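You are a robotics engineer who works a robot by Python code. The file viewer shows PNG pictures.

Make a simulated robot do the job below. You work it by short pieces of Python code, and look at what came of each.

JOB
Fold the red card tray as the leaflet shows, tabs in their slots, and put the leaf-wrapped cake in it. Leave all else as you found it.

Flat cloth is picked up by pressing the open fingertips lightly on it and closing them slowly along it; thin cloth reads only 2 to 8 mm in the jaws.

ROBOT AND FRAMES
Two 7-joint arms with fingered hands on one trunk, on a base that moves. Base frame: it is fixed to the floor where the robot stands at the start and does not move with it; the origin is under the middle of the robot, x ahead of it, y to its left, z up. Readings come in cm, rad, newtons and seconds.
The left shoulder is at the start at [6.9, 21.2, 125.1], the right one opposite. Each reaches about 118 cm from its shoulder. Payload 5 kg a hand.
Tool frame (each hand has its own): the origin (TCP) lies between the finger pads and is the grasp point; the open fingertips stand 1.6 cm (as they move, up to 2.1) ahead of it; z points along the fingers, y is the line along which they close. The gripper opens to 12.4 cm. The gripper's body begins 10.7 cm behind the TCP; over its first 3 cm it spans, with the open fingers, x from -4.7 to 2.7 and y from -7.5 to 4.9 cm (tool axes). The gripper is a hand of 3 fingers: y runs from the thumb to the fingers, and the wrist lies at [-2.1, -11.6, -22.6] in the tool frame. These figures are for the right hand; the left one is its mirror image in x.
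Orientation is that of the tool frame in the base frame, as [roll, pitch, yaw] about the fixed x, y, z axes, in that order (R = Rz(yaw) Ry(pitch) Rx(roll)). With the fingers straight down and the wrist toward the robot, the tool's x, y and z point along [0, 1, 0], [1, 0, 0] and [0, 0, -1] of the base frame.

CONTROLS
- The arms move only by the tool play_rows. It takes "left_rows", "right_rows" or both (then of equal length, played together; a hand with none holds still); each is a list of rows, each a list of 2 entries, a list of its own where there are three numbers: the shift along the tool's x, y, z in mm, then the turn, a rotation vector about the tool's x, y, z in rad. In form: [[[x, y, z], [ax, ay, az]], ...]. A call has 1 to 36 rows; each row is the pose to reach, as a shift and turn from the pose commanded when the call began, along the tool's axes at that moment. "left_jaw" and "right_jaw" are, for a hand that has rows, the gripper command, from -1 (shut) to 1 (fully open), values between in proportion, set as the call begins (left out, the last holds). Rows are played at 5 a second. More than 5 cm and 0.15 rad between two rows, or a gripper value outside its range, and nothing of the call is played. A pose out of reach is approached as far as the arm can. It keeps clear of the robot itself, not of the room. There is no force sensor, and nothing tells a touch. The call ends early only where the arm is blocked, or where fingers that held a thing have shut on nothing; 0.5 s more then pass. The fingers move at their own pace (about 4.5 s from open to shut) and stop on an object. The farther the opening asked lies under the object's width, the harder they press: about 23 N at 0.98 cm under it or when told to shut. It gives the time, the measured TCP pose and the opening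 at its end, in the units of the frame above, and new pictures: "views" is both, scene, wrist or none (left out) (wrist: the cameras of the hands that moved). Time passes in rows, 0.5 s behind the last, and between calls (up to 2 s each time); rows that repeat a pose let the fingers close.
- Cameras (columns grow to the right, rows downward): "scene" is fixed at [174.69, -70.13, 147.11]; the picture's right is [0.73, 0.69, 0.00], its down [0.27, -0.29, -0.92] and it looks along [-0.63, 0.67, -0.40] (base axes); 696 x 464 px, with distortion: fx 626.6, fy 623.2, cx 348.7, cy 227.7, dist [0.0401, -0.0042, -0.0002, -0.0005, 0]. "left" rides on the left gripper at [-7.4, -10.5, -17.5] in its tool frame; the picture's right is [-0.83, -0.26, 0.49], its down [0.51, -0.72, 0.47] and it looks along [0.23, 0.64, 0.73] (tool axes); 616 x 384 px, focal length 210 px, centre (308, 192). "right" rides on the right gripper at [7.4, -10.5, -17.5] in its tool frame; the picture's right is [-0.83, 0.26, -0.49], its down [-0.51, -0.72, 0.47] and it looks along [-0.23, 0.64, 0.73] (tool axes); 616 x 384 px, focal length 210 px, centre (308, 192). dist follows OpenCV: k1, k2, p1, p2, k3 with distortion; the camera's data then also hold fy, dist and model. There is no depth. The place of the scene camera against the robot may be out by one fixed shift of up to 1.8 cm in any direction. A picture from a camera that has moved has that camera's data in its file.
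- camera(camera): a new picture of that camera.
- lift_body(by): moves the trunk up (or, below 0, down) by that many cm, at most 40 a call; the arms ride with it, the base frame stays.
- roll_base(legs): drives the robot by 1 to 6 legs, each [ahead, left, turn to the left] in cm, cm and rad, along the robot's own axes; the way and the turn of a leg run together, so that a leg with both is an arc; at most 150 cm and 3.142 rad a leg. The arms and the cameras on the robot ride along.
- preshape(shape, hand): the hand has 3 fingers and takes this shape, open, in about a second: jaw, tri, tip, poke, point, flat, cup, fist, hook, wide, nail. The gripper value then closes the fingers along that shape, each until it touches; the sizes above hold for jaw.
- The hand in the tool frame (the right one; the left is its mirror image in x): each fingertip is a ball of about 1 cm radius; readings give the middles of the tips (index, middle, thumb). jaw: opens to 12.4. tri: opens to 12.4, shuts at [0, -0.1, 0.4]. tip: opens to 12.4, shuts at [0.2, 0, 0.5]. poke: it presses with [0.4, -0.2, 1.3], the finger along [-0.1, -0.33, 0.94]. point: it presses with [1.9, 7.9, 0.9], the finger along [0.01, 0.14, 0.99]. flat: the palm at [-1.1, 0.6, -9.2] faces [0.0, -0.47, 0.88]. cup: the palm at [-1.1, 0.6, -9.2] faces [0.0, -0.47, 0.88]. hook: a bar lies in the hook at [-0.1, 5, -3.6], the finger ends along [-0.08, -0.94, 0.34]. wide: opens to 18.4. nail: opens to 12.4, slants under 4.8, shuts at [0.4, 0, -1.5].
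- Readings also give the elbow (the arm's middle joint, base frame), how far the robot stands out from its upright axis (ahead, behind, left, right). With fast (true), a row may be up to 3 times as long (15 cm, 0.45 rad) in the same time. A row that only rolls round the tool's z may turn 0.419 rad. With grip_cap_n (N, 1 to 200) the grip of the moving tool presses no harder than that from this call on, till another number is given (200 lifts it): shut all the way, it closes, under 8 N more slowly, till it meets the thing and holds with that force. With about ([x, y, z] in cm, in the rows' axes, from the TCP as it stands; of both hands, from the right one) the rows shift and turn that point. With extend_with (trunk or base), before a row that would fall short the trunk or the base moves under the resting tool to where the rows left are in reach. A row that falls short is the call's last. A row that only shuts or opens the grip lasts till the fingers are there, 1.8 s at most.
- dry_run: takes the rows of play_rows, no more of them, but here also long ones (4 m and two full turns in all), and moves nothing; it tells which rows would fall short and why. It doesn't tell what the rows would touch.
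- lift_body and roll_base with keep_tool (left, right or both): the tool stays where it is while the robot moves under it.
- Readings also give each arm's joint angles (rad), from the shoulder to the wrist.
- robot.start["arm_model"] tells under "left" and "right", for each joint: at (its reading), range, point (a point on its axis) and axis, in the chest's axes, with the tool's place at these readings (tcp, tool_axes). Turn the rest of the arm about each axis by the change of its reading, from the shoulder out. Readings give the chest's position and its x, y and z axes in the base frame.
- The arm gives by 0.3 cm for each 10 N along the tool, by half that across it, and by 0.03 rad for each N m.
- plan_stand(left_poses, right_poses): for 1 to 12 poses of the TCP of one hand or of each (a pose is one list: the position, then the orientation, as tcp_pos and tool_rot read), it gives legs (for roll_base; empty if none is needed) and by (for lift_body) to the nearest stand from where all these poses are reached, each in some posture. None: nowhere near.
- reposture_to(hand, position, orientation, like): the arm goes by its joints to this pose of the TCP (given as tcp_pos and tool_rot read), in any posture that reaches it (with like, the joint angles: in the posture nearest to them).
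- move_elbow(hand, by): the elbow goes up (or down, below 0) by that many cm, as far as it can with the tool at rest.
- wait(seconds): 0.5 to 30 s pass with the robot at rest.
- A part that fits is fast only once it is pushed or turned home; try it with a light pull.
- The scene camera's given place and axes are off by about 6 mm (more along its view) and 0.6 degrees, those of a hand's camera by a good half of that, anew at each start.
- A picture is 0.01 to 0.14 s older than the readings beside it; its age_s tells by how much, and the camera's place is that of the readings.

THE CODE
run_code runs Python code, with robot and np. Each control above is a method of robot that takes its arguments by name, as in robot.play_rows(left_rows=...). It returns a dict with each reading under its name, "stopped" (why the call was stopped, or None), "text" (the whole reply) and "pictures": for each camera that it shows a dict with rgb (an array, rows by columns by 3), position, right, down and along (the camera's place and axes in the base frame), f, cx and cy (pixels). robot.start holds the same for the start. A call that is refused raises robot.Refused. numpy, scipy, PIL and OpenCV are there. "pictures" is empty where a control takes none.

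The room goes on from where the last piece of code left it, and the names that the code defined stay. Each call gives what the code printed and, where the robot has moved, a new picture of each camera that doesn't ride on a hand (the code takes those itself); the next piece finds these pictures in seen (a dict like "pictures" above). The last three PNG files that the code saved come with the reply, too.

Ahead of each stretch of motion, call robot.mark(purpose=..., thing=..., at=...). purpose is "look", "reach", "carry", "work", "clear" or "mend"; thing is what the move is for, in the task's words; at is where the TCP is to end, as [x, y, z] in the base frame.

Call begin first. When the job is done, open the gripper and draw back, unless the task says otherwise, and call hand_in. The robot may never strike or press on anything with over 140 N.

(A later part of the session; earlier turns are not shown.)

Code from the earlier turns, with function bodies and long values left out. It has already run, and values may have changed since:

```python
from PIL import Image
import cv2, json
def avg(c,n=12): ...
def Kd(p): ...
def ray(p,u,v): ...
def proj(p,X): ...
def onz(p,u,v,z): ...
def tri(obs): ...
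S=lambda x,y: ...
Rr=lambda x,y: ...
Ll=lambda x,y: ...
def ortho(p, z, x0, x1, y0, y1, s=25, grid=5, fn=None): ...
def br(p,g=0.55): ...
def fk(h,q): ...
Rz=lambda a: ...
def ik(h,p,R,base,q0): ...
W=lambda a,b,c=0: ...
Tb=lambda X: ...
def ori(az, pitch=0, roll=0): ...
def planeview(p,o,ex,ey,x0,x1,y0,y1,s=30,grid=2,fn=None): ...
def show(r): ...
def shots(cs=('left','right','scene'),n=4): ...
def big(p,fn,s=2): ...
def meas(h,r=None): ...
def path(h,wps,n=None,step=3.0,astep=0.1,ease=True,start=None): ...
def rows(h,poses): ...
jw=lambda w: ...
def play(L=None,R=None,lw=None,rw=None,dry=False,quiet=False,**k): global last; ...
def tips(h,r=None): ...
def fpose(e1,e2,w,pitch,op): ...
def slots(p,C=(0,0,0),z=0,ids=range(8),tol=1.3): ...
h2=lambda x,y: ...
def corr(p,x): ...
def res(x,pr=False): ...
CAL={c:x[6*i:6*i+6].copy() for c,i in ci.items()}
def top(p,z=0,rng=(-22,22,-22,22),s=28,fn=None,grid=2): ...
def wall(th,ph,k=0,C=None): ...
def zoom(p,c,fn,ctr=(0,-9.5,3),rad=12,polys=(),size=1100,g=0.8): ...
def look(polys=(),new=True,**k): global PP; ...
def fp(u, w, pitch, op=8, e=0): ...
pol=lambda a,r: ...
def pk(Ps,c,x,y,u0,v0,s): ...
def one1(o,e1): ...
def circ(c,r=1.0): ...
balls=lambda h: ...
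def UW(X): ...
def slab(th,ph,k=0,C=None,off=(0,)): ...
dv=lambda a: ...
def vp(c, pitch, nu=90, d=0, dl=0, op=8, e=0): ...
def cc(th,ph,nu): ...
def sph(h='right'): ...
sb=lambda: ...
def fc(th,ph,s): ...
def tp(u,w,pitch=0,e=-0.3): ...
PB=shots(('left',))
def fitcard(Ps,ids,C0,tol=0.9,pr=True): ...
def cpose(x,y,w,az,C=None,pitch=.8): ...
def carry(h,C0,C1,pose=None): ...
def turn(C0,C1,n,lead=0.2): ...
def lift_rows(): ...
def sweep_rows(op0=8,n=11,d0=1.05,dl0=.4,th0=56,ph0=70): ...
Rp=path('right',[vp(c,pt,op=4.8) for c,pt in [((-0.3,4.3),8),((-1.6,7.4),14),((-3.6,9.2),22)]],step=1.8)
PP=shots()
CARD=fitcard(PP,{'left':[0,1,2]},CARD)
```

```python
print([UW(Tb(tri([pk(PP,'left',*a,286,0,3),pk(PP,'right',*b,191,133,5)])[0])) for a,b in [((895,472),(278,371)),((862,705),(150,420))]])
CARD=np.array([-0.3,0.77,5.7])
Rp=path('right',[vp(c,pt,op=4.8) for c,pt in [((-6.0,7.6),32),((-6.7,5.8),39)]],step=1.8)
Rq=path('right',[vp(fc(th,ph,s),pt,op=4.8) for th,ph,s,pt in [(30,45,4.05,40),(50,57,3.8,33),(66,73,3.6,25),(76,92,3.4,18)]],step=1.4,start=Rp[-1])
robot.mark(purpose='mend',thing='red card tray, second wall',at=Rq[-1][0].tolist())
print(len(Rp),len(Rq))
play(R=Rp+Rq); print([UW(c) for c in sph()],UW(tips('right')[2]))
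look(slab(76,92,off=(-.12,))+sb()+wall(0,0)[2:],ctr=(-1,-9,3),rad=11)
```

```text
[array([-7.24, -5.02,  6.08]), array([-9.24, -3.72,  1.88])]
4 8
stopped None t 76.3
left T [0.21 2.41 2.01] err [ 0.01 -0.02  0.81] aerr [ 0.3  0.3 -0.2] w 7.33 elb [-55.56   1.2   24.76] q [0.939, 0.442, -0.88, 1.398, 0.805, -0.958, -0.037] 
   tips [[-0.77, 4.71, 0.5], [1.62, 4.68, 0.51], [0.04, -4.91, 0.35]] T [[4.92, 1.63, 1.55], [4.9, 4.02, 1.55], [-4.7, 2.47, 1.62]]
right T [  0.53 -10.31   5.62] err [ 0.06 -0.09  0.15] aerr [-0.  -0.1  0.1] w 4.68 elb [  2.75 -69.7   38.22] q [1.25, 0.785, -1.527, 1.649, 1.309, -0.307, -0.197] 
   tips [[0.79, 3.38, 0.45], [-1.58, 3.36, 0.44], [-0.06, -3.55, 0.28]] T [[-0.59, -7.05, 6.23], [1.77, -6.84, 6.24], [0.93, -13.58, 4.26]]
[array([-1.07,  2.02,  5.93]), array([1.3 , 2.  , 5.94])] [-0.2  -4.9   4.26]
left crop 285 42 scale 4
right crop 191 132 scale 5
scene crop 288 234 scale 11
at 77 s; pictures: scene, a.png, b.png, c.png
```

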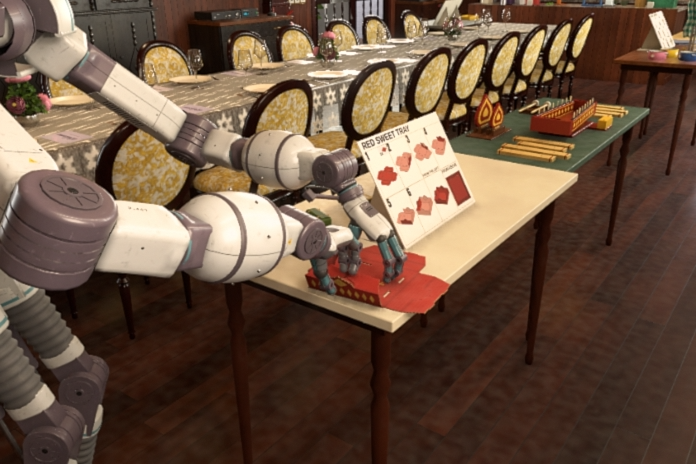

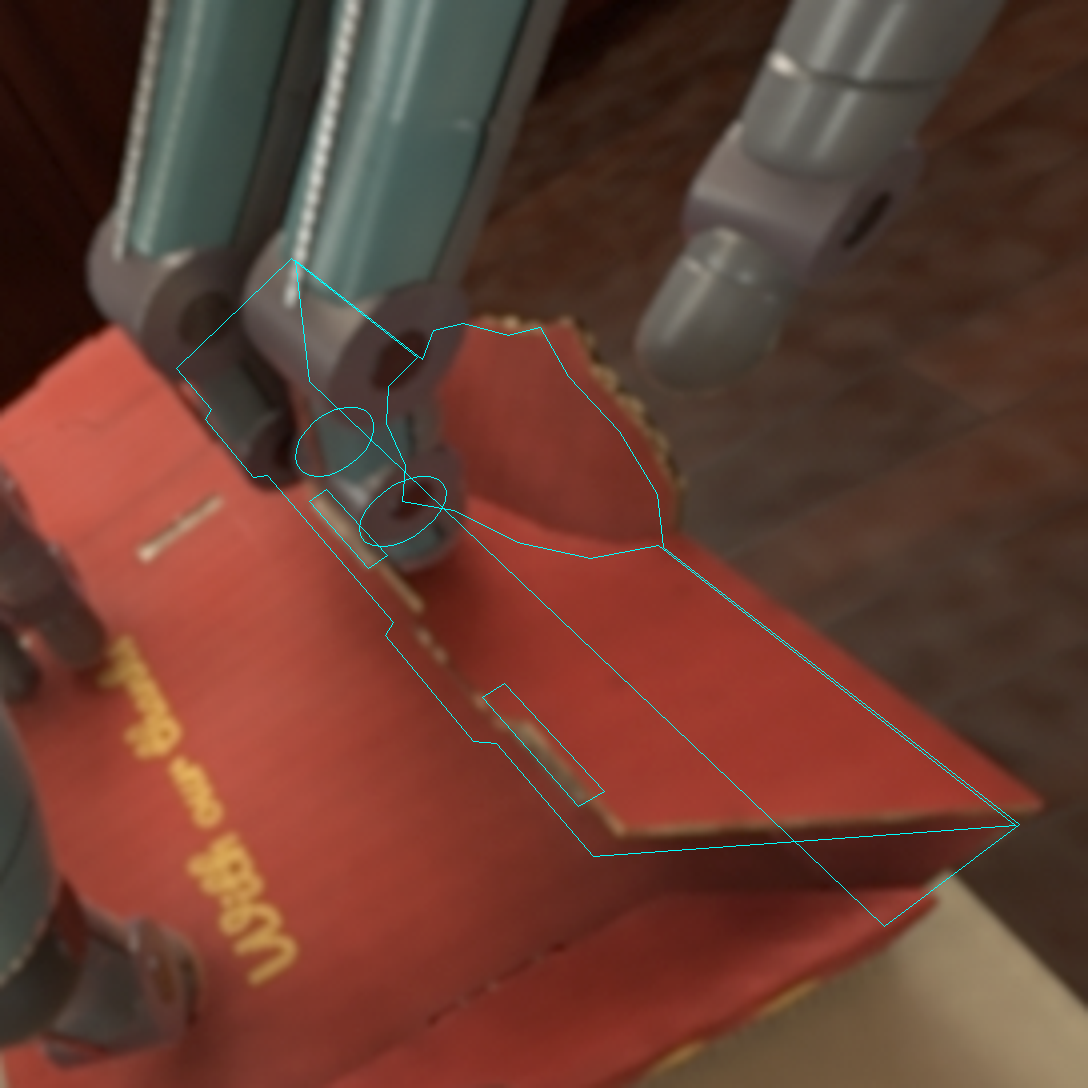

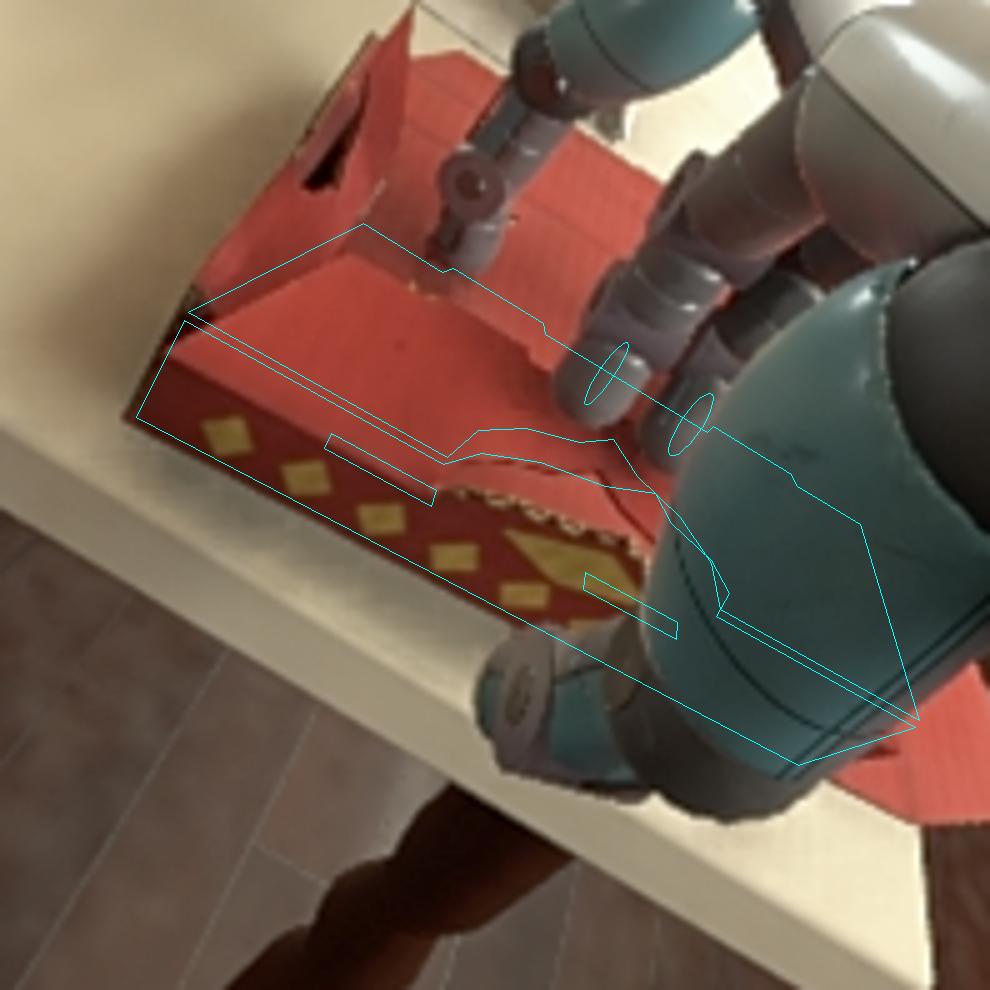

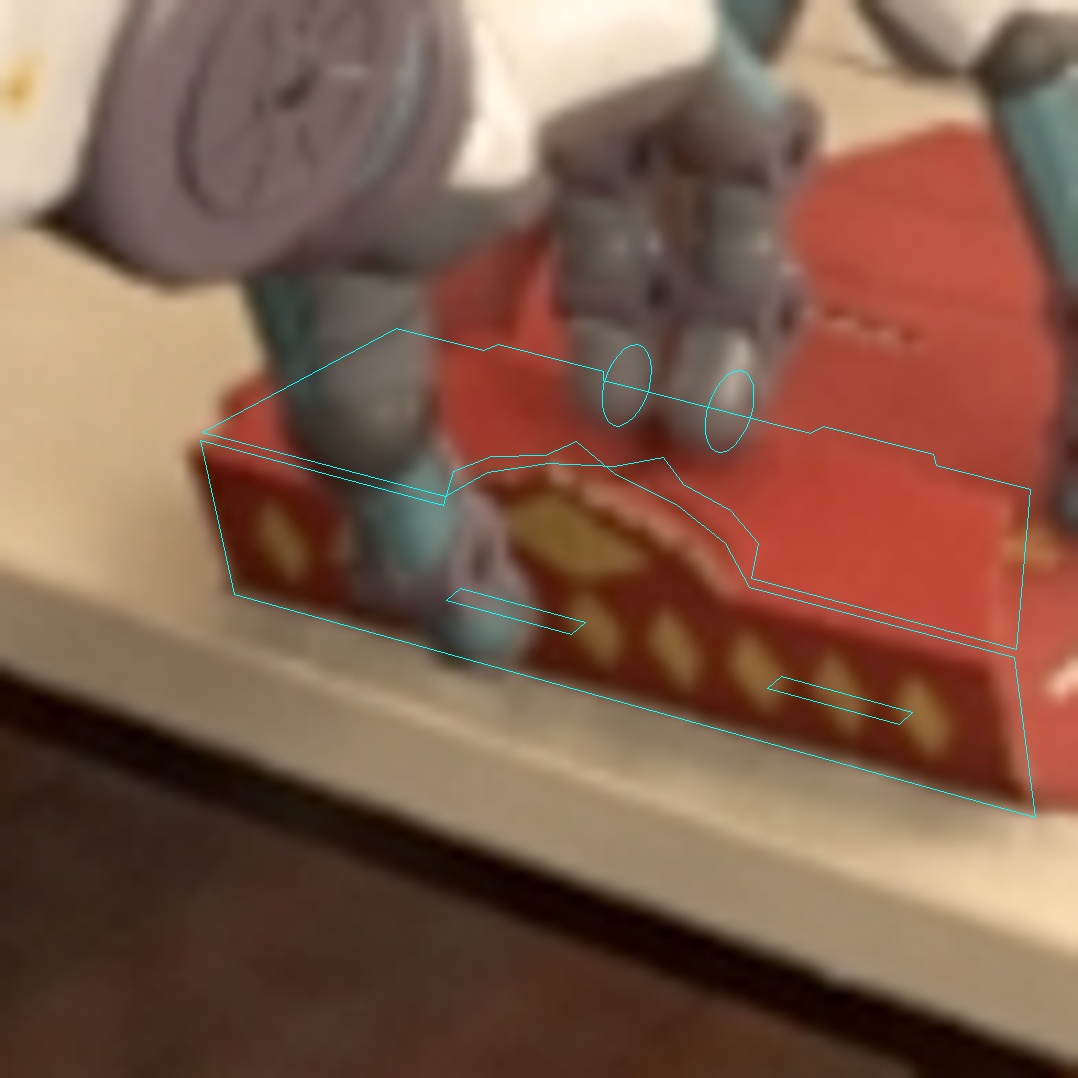

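```python
def down_rows(c0=(2.0,5.8),p0=18):
    L=[vp((c0[0]+(2.2-c0[0])*t,c0[1]+(4.3-c0[1])*t),p0+(6-p0)*t,op=4.8-2.6*t) for t in np.arange(1,6)/5]
    return L+path('right',[tp(0.6,2.85,-2)],n=5,start=L[-1],ease=False)
Rp=down_rows()
robot.mark(purpose='work',thing='red card tray, tabs of the second wall',at=Rp[-1][0].tolist())
play(R=Rp,rw=2.1,grip_cap_n=12); print([UW(c) for c in tips('right')])
look(slab(82,148,off=(-.12,))+wall(0,0)[2:],ctr=(-2,-8,2),rad=10)
```

```text
stopped None t 79.0
left T [0.2  2.37 2.  ] err [ 0.   -0.06  0.8 ] aerr [ 0.3  0.5 -0.2] w 7.39 elb [-55.59   0.95  24.82] q [0.939, 0.44, -0.881, 1.396, 0.805, -0.962, -0.035] 
   tips [[-0.77, 4.71, 0.5], [1.62, 4.68, 0.51], [0.07, -4.81, 0.28]] T [[4.91, 1.59, 1.52], [4.89, 3.98, 1.52], [-4.6, 2.47, 1.69]]
right T [ 0.05 -8.24  3.01] err [-0.23 -0.13  0.16] aerr [-0.1  0.   0. ] w 1.75 elb [  3.27 -60.93  39.26] q [1.346, 0.618, -1.569, 1.52, 1.229, -0.686, -0.044] 
   tips [[0.76, 1.57, 0.47], [-1.51, 1.8, 0.52], [0.06, -2.21, 0.43]] T [[-0.86, -6.78, 2.48], [1.38, -6.32, 2.42], [0.22, -10.46, 2.66]]
[array([-1.31,  2.05,  2.48]), array([0.96, 2.28, 2.42]), array([-0.6 , -1.73,  2.66])]
left crop 296 78 scale 4
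right crop 193 126 scale 5
scene crop 292 240 scale 12
at 79 s; pictures: scene, a.png, b.png, c.png
```

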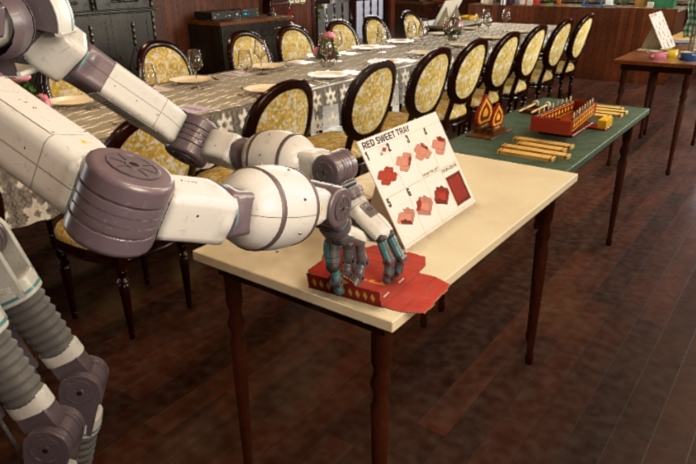

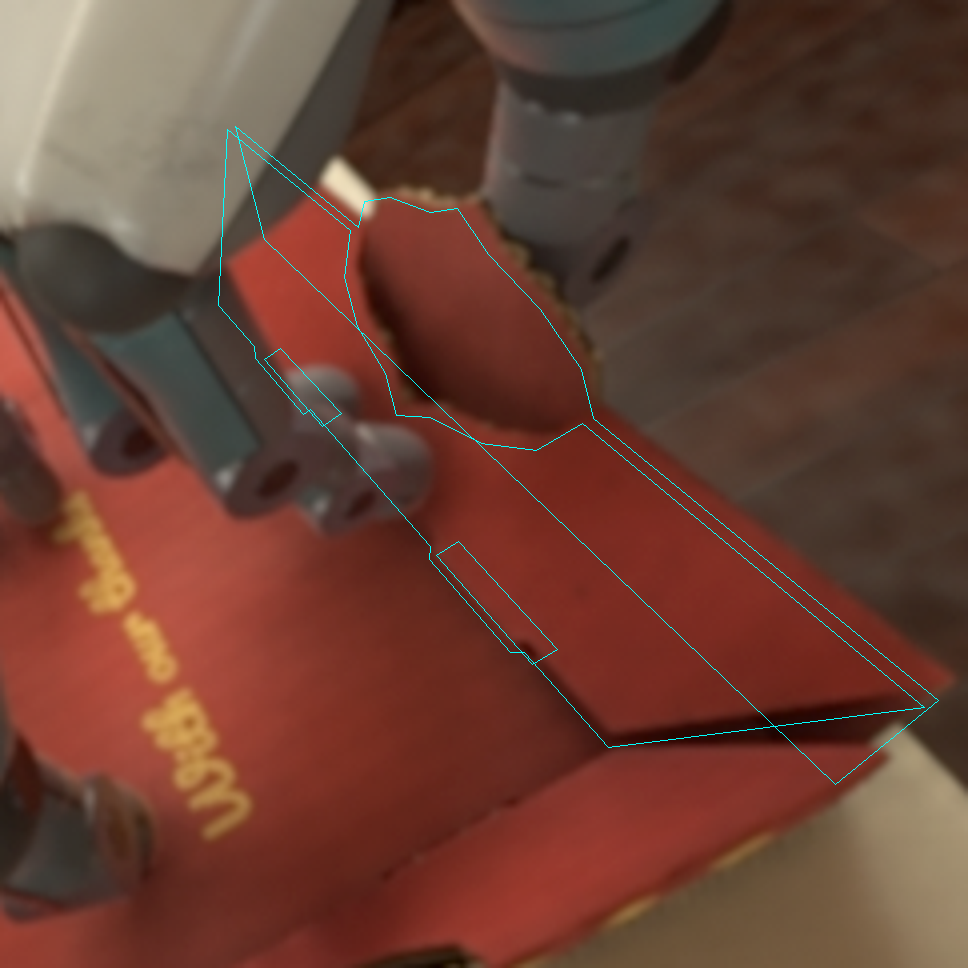

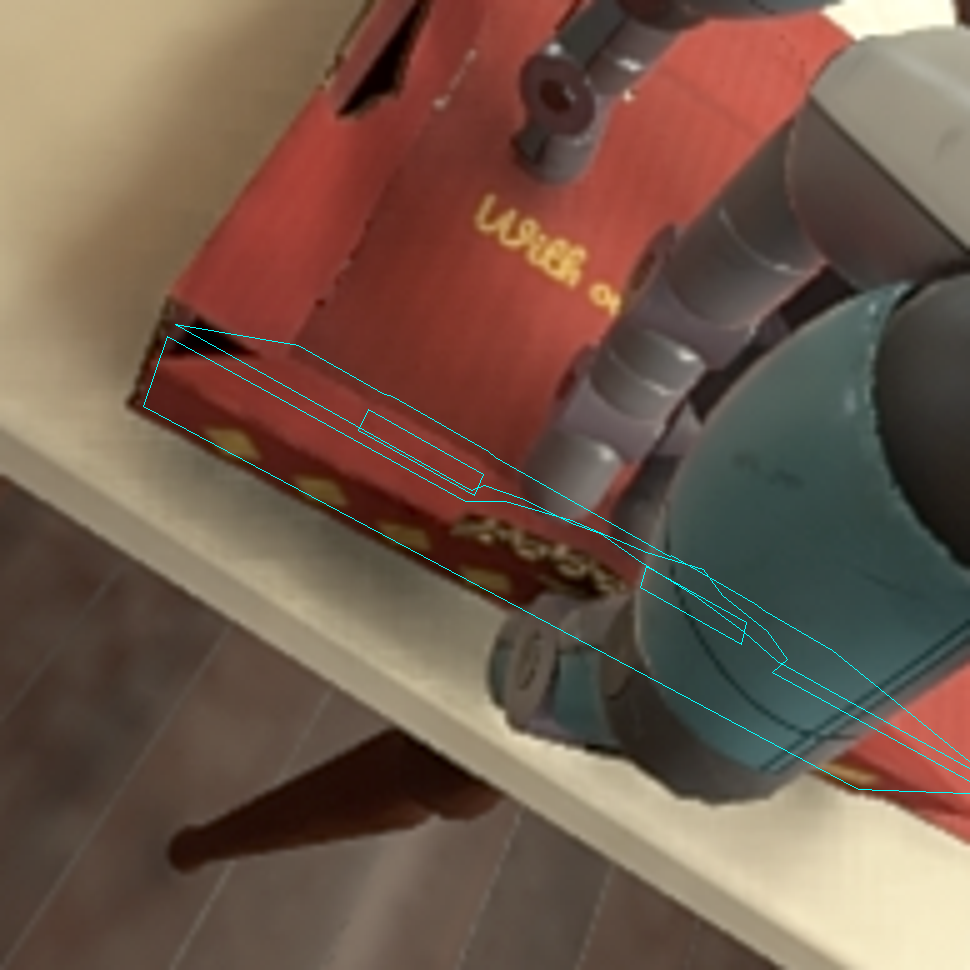

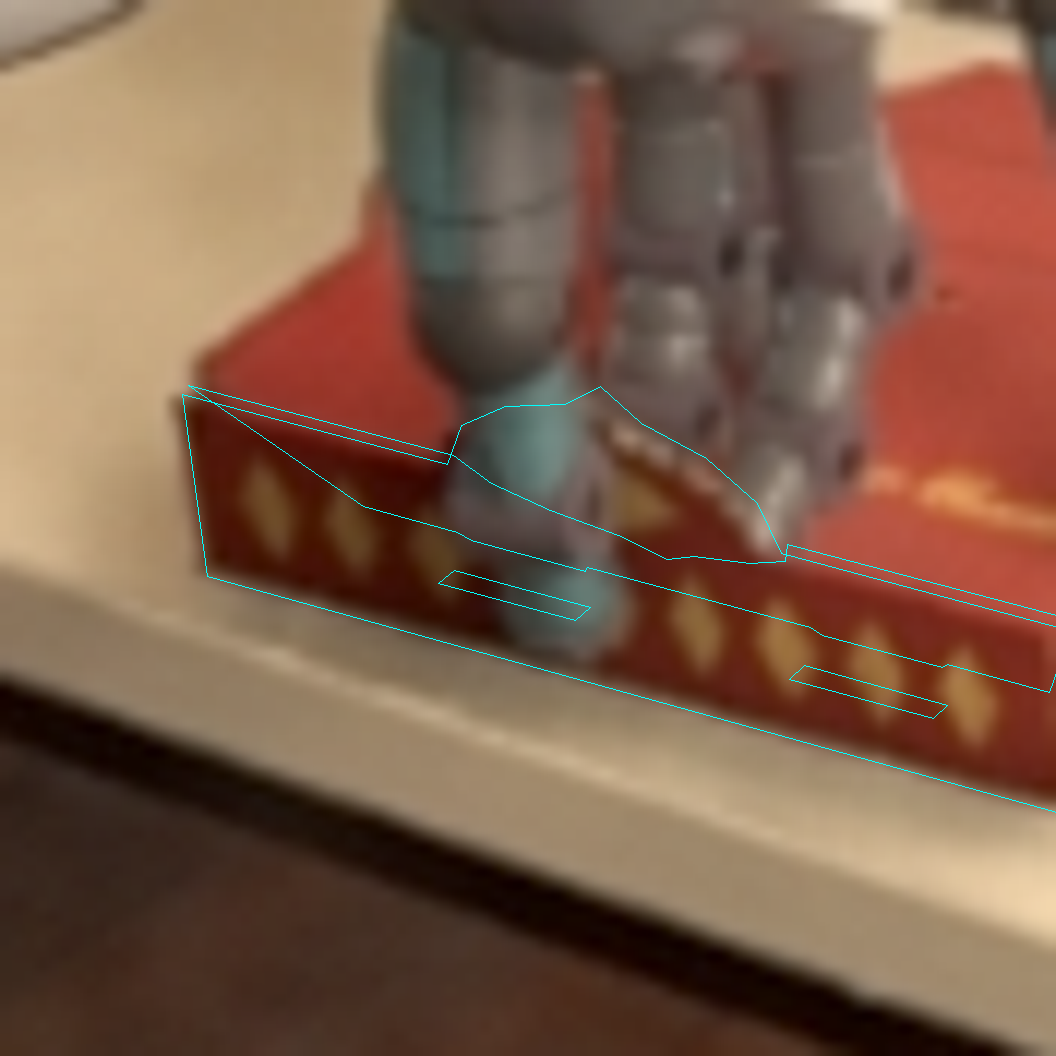

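```python
play(R=path('right',[tp(0.8,2.65,-3)],n=5,ease=False),rw=1.0); print([UW(c) for c in tips('right')])
look(slab(90,154,off=(-.12,))+wall(0,0)[2:],ctr=(-3,-8,2),rad=9); zoom(PP['left'],'left','b.png',ctr=(-3,-8,2),rad=9)
```

```text
stopped None t 80.7
left T [0.19 2.42 2.03] err [-0.01 -0.01  0.83] aerr [ 0.3  0.5 -0.1] w 7.51 elb [-55.19   0.92  25.12] q [0.939, 0.442, -0.881, 1.395, 0.803, -0.962, -0.035] 
   tips [[-0.77, 4.71, 0.5], [1.53, 4.66, 0.5], [0.02, -4.81, 0.35]] T [[4.9, 1.64, 1.55], [4.85, 3.94, 1.57], [-4.62, 2.44, 1.65]]
right T [ 0.4  -8.23  2.84] err [ 0.13 -0.31  0.19] aerr [-0.1 -0.4 -0.3] w 1.45 elb [  3.17 -60.59  39.38] q [1.349, 0.607, -1.574, 1.513, 1.218, -0.703, -0.031] 
   tips [[0.74, 1.1, 0.37], [-1.5, 1.43, 0.3], [-0.03, -1.69, 0.28]] T [[-0.44, -7.22, 2.41], [1.76, -6.68, 2.47], [0.59, -9.92, 2.65]]
[array([-0.93,  1.56,  2.41]), array([1.31, 1.88, 2.47]), array([-0.18, -1.22,  2.65])]
left crop 312 96 scale 4
right crop 193 127 scale 6
scene crop 292 243 scale 13
left crop 312 96 scale 4
at 81 s; pictures: scene, a.png, c.png, b.png
```

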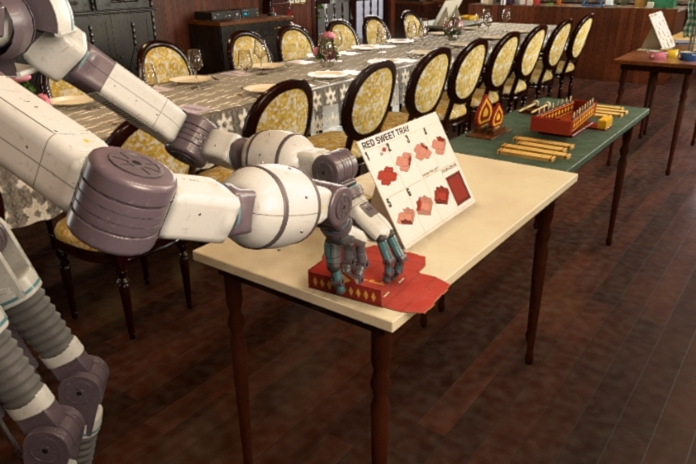

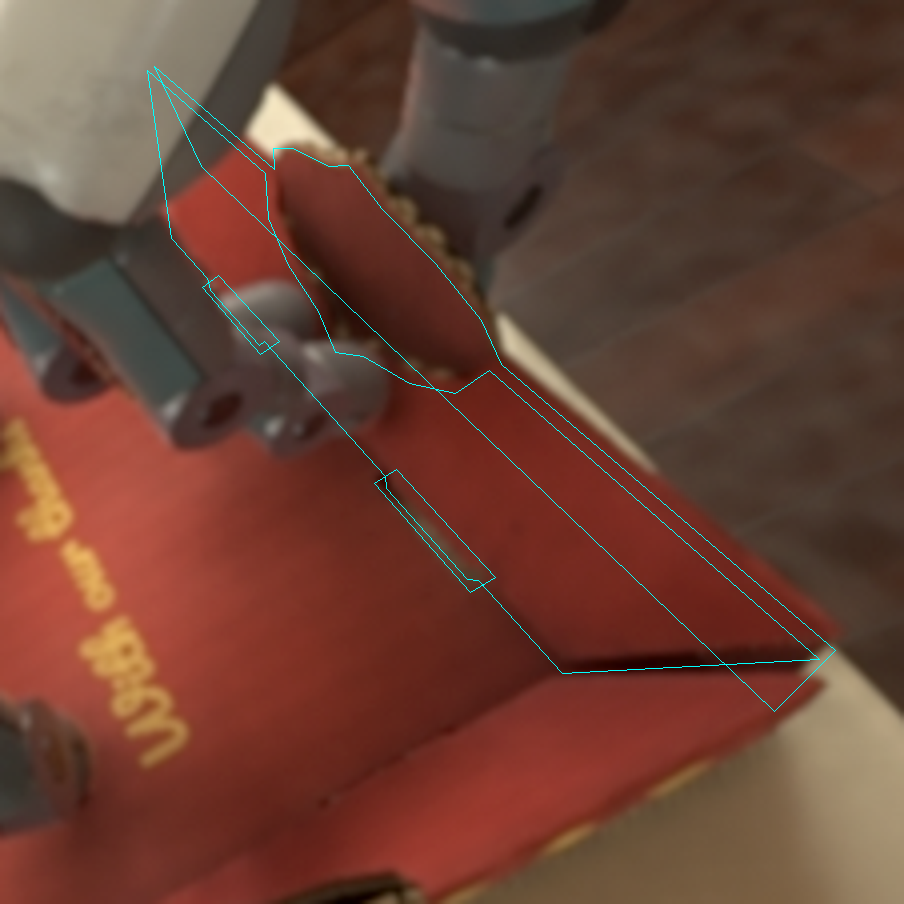

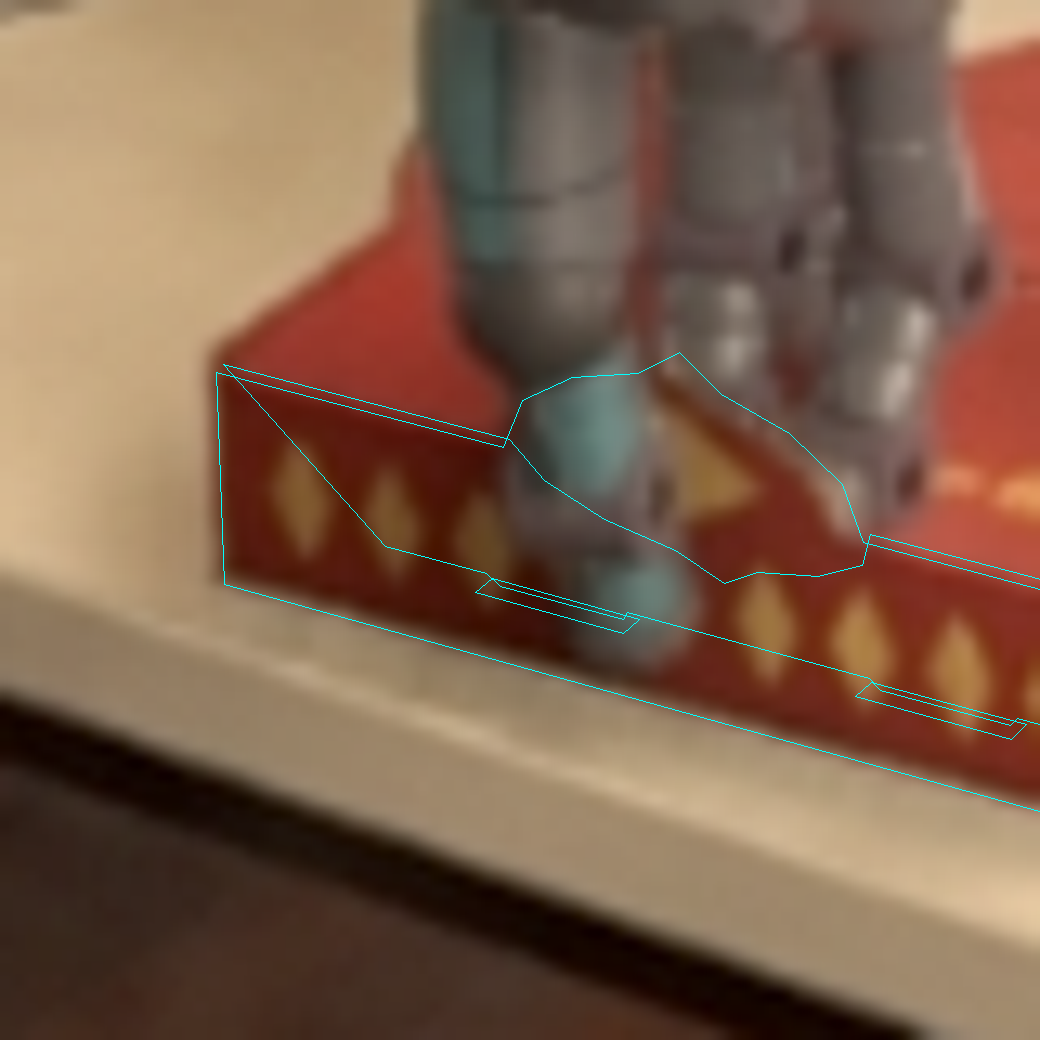

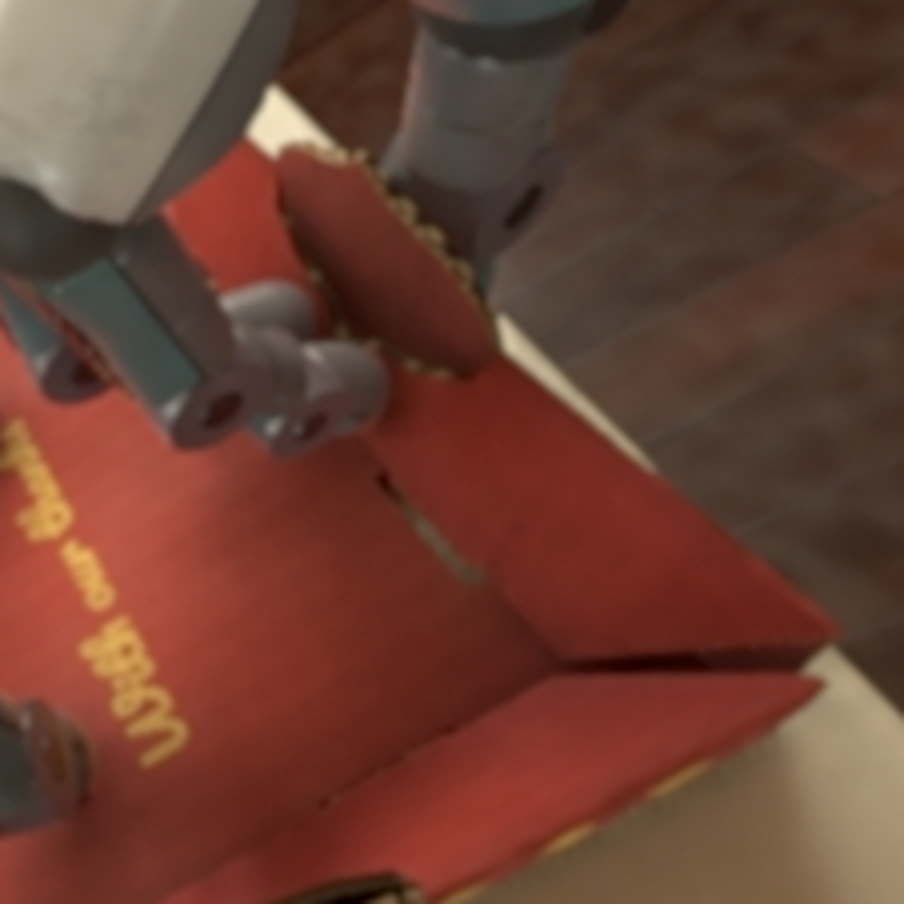

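```python
play(R=path('right',[tp(1.25,2.6,-3)],n=2,ease=False)+[tp(1.25,2.6,-3)],rw=1.9); print([UW(c) for c in tips('right')])
look(slab(90,154,off=(-.12,))+wall(0,0)[2:],ctr=(-3,-8,2),rad=9); zoom(PP['left'],'left','c.png',ctr=(-3,-8,2),rad=9)
```

```text
stopped None t 81.8
left T [0.23 2.4  2.02] err [ 0.03 -0.03  0.82] aerr [ 0.3  0.4 -0.3] w 7.44 elb [-55.46   0.85  24.74] q [0.941, 0.442, -0.881, 1.396, 0.805, -0.962, -0.037] 
   tips [[-0.77, 4.71, 0.5], [1.69, 4.69, 0.42], [0.0, -4.87, 0.37]] T [[4.94, 1.61, 1.55], [4.93, 4.07, 1.65], [-4.64, 2.43, 1.61]]
right T [ 0.24 -7.77  2.54] err [ 0.02 -0.31 -0.06] aerr [-0.2 -0.4 -0.2] w 2.07 elb [  3.09 -60.    39.24] q [1.361, 0.599, -1.59, 1.503, 1.225, -0.695, -0.028] 
   tips [[0.85, 1.4, 0.45], [-1.49, 1.65, 0.28], [0.0, -2.25, 0.33]] T [[-0.73, -6.49, 2.01], [1.57, -6.01, 2.18], [0.46, -10.03, 2.34]]
[array([-1.15,  2.32,  2.01]), array([1.19, 2.57, 2.18]), array([-0.31, -1.32,  2.34])]
left crop 312 96 scale 4
right crop 189 128 scale 6
scene crop 292 243 scale 13
left crop 312 96 scale 4
at 82 s; pictures: scene, a.png, b.png, c.png
```

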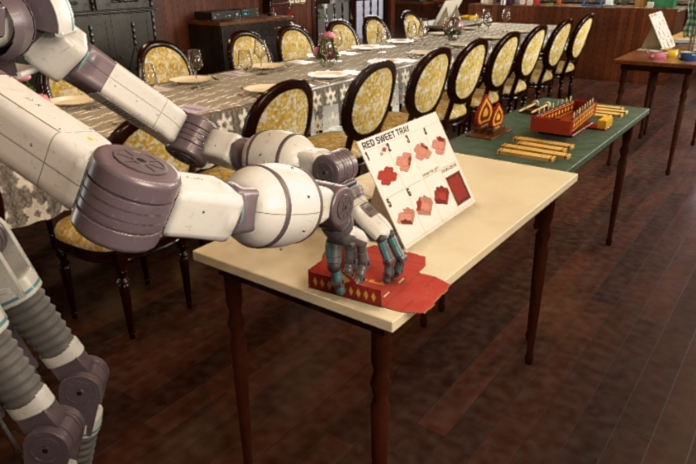

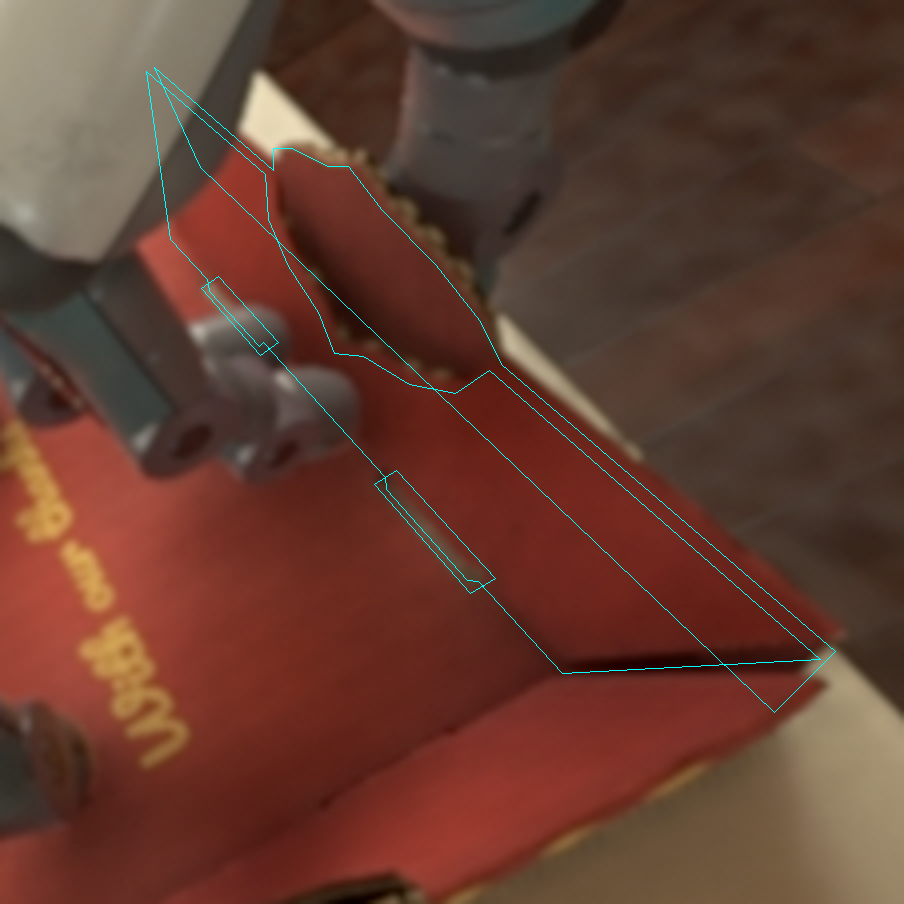

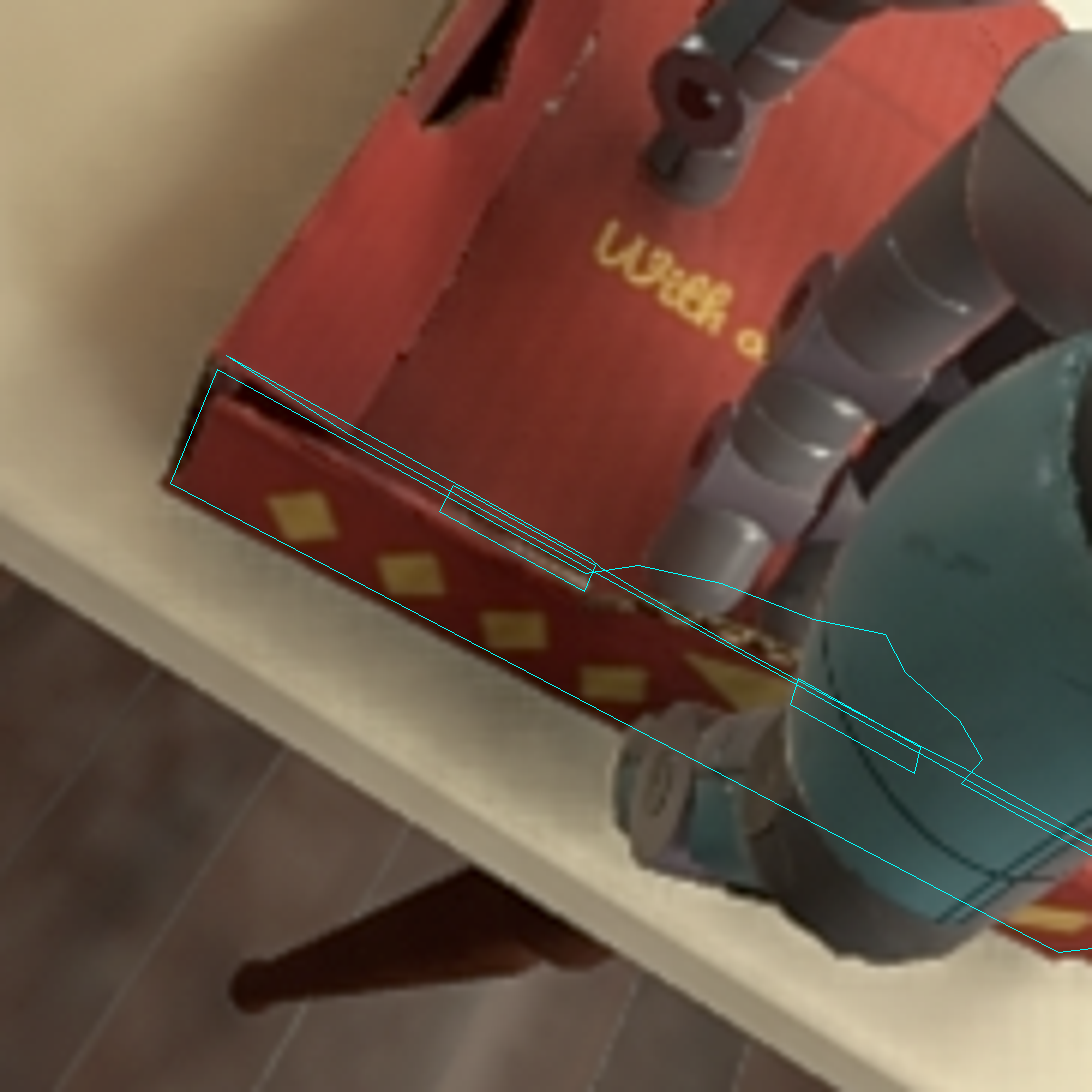

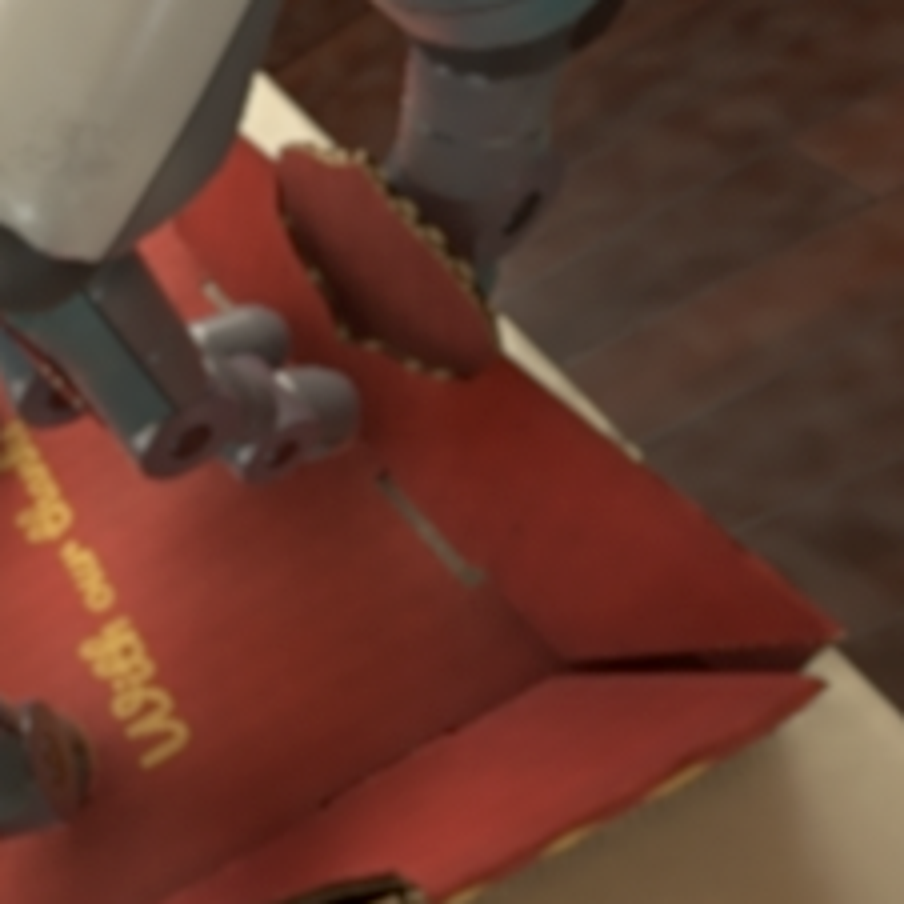

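```python
pl=avg('left',24)
im=pl['rgb'][205:275,395:470].astype(np.float32)
im=cv2.resize(im,None,fx=15,fy=15,interpolation=cv2.INTER_CUBIC); im=im+1.5*(im-cv2.GaussianBlur(im,(0,0),18))
Image.fromarray(np.clip((im-[50,10,5])*[2.5,2.8,3],0,255).astype(np.uint8)).save('a.png')
im=PB['left']['rgb'][200:270,410:485].astype(np.float32)
im=cv2.resize(im,None,fx=15,fy=15,interpolation=cv2.INTER_CUBIC); im=im+1.0*(im-cv2.GaussianBlur(im,(0,0),18))
Image.fromarray(np.clip((im-[50,10,5])*[2.2,2.8,3],0,255).astype(np.uint8)).save('b.png')
top(br(corr(pl,CAL['left']),.6),0,(-11,5,-12,2),s=70,grid=1,fn='c.png')
```

```text
at 82 s; pictures: a.png, b.png, c.png
```

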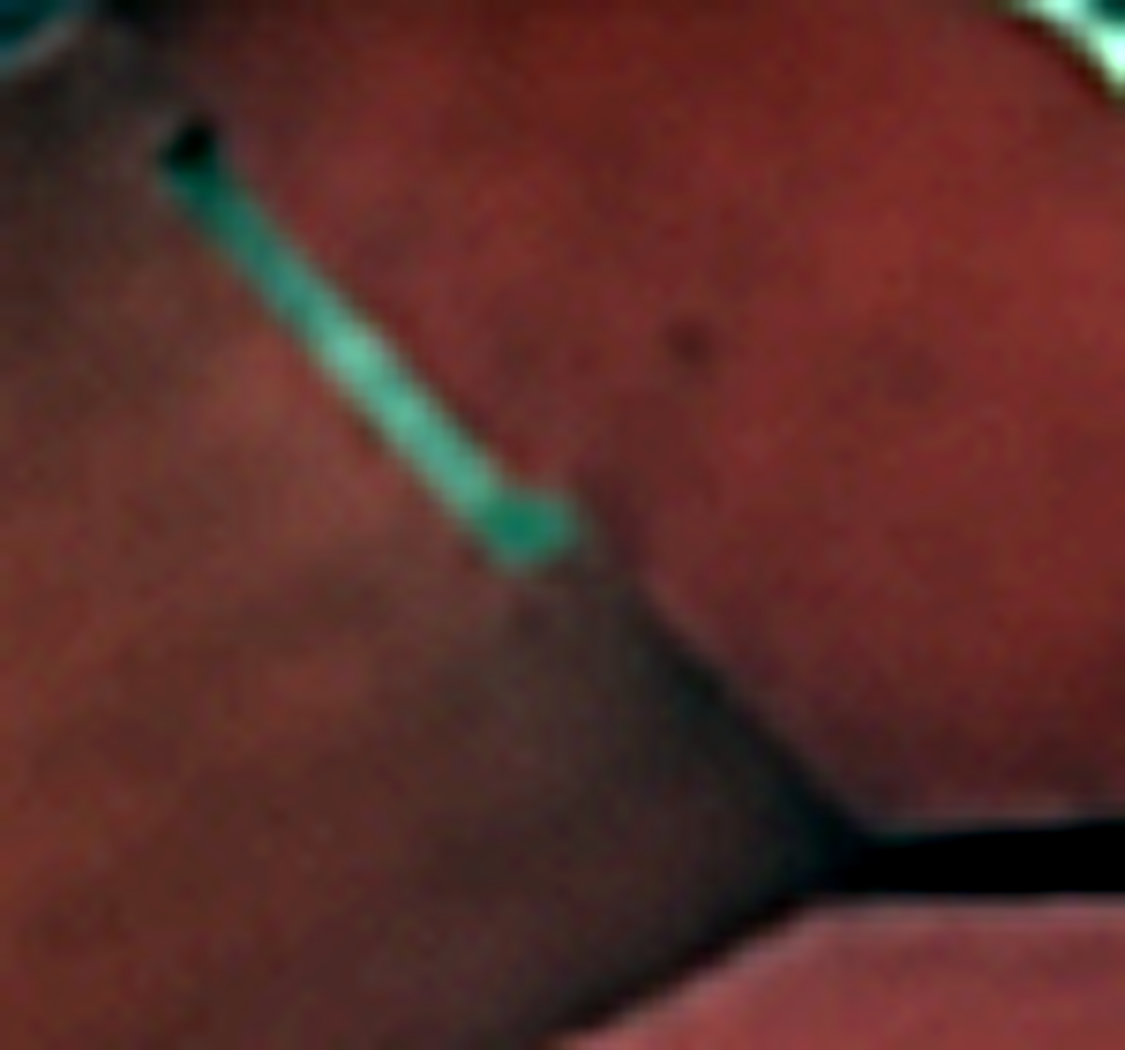

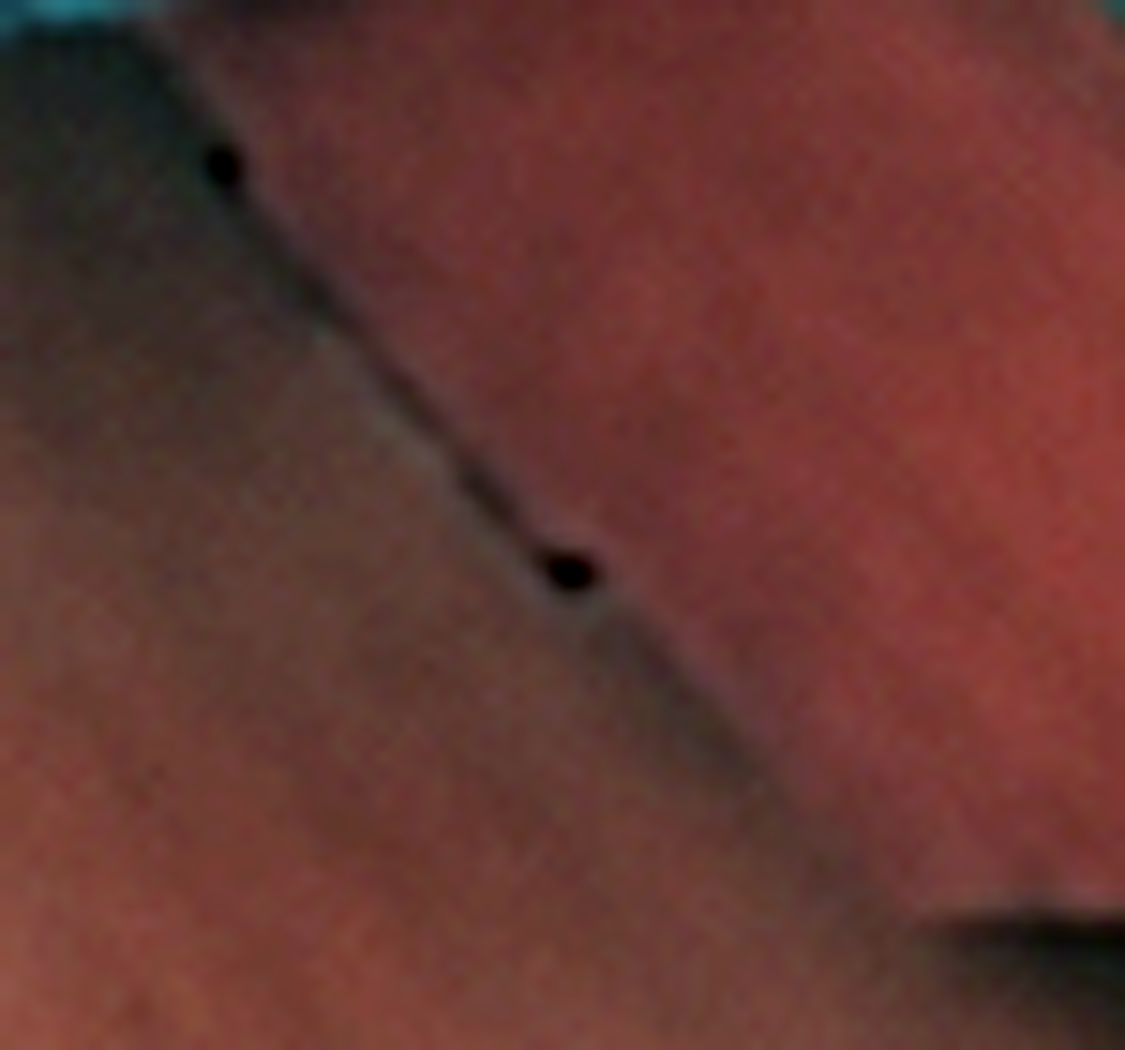

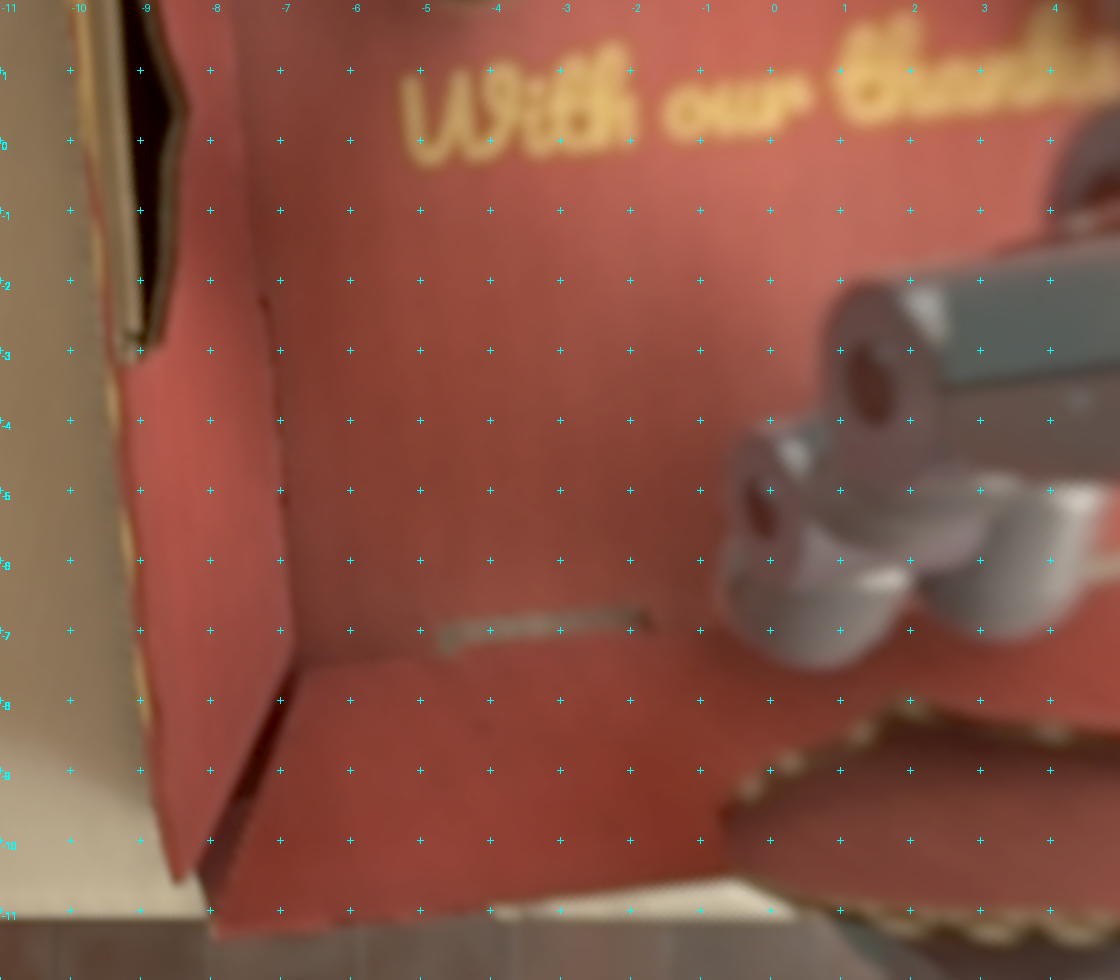

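```python
play(R=path('right',[tp(0.7,2.6,-3)],n=3,ease=False)); print([UW(c) for c in tips('right')])
def tabs(n=10):
    global pl
    pl=avg('left',n); zoom(pl,'left','a.png',ctr=(-3,-8,2),rad=9,g=.7); top(br(corr(pl,CAL['left']),.6),0,(-11,5,-13,1),s=60,grid=1,fn='c.png')
tabs()
```

```text
stopped None t 82.9
left T [0.24 2.45 2.02] err [0.04 0.02 0.82] aerr [ 0.3  0.4 -0.2] w 7.43 elb [-55.46   0.85  25.04] q [0.939, 0.442, -0.88, 1.398, 0.801, -0.96, -0.033] 
   tips [[-0.77, 4.71, 0.5], [1.48, 4.73, 0.43], [0.04, -4.91, 0.27]] T [[4.95, 1.67, 1.55], [4.98, 3.92, 1.63], [-4.66, 2.51, 1.71]]
right T [ 0.3 -8.2  2.6] err [ 0.02 -0.19  0.  ] aerr [-0.1 -0.3 -0.1] w 1.94 elb [  2.9 -60.3  39.6] q [1.358, 0.609, -1.59, 1.513, 1.222, -0.693, -0.028] 
   tips [[0.85, 1.5, 0.38], [-1.49, 1.65, 0.28], [-0.02, -1.78, 0.19]] T [[-0.69, -6.82, 2.13], [1.63, -6.44, 2.24], [0.49, -9.98, 2.51]]
[array([-1.14,  1.99,  2.13]), array([1.2 , 2.14, 2.24]), array([-0.28, -1.28,  2.51])]
left crop 313 94 scale 4
at 83 s; pictures: scene, a.png, c.png
```

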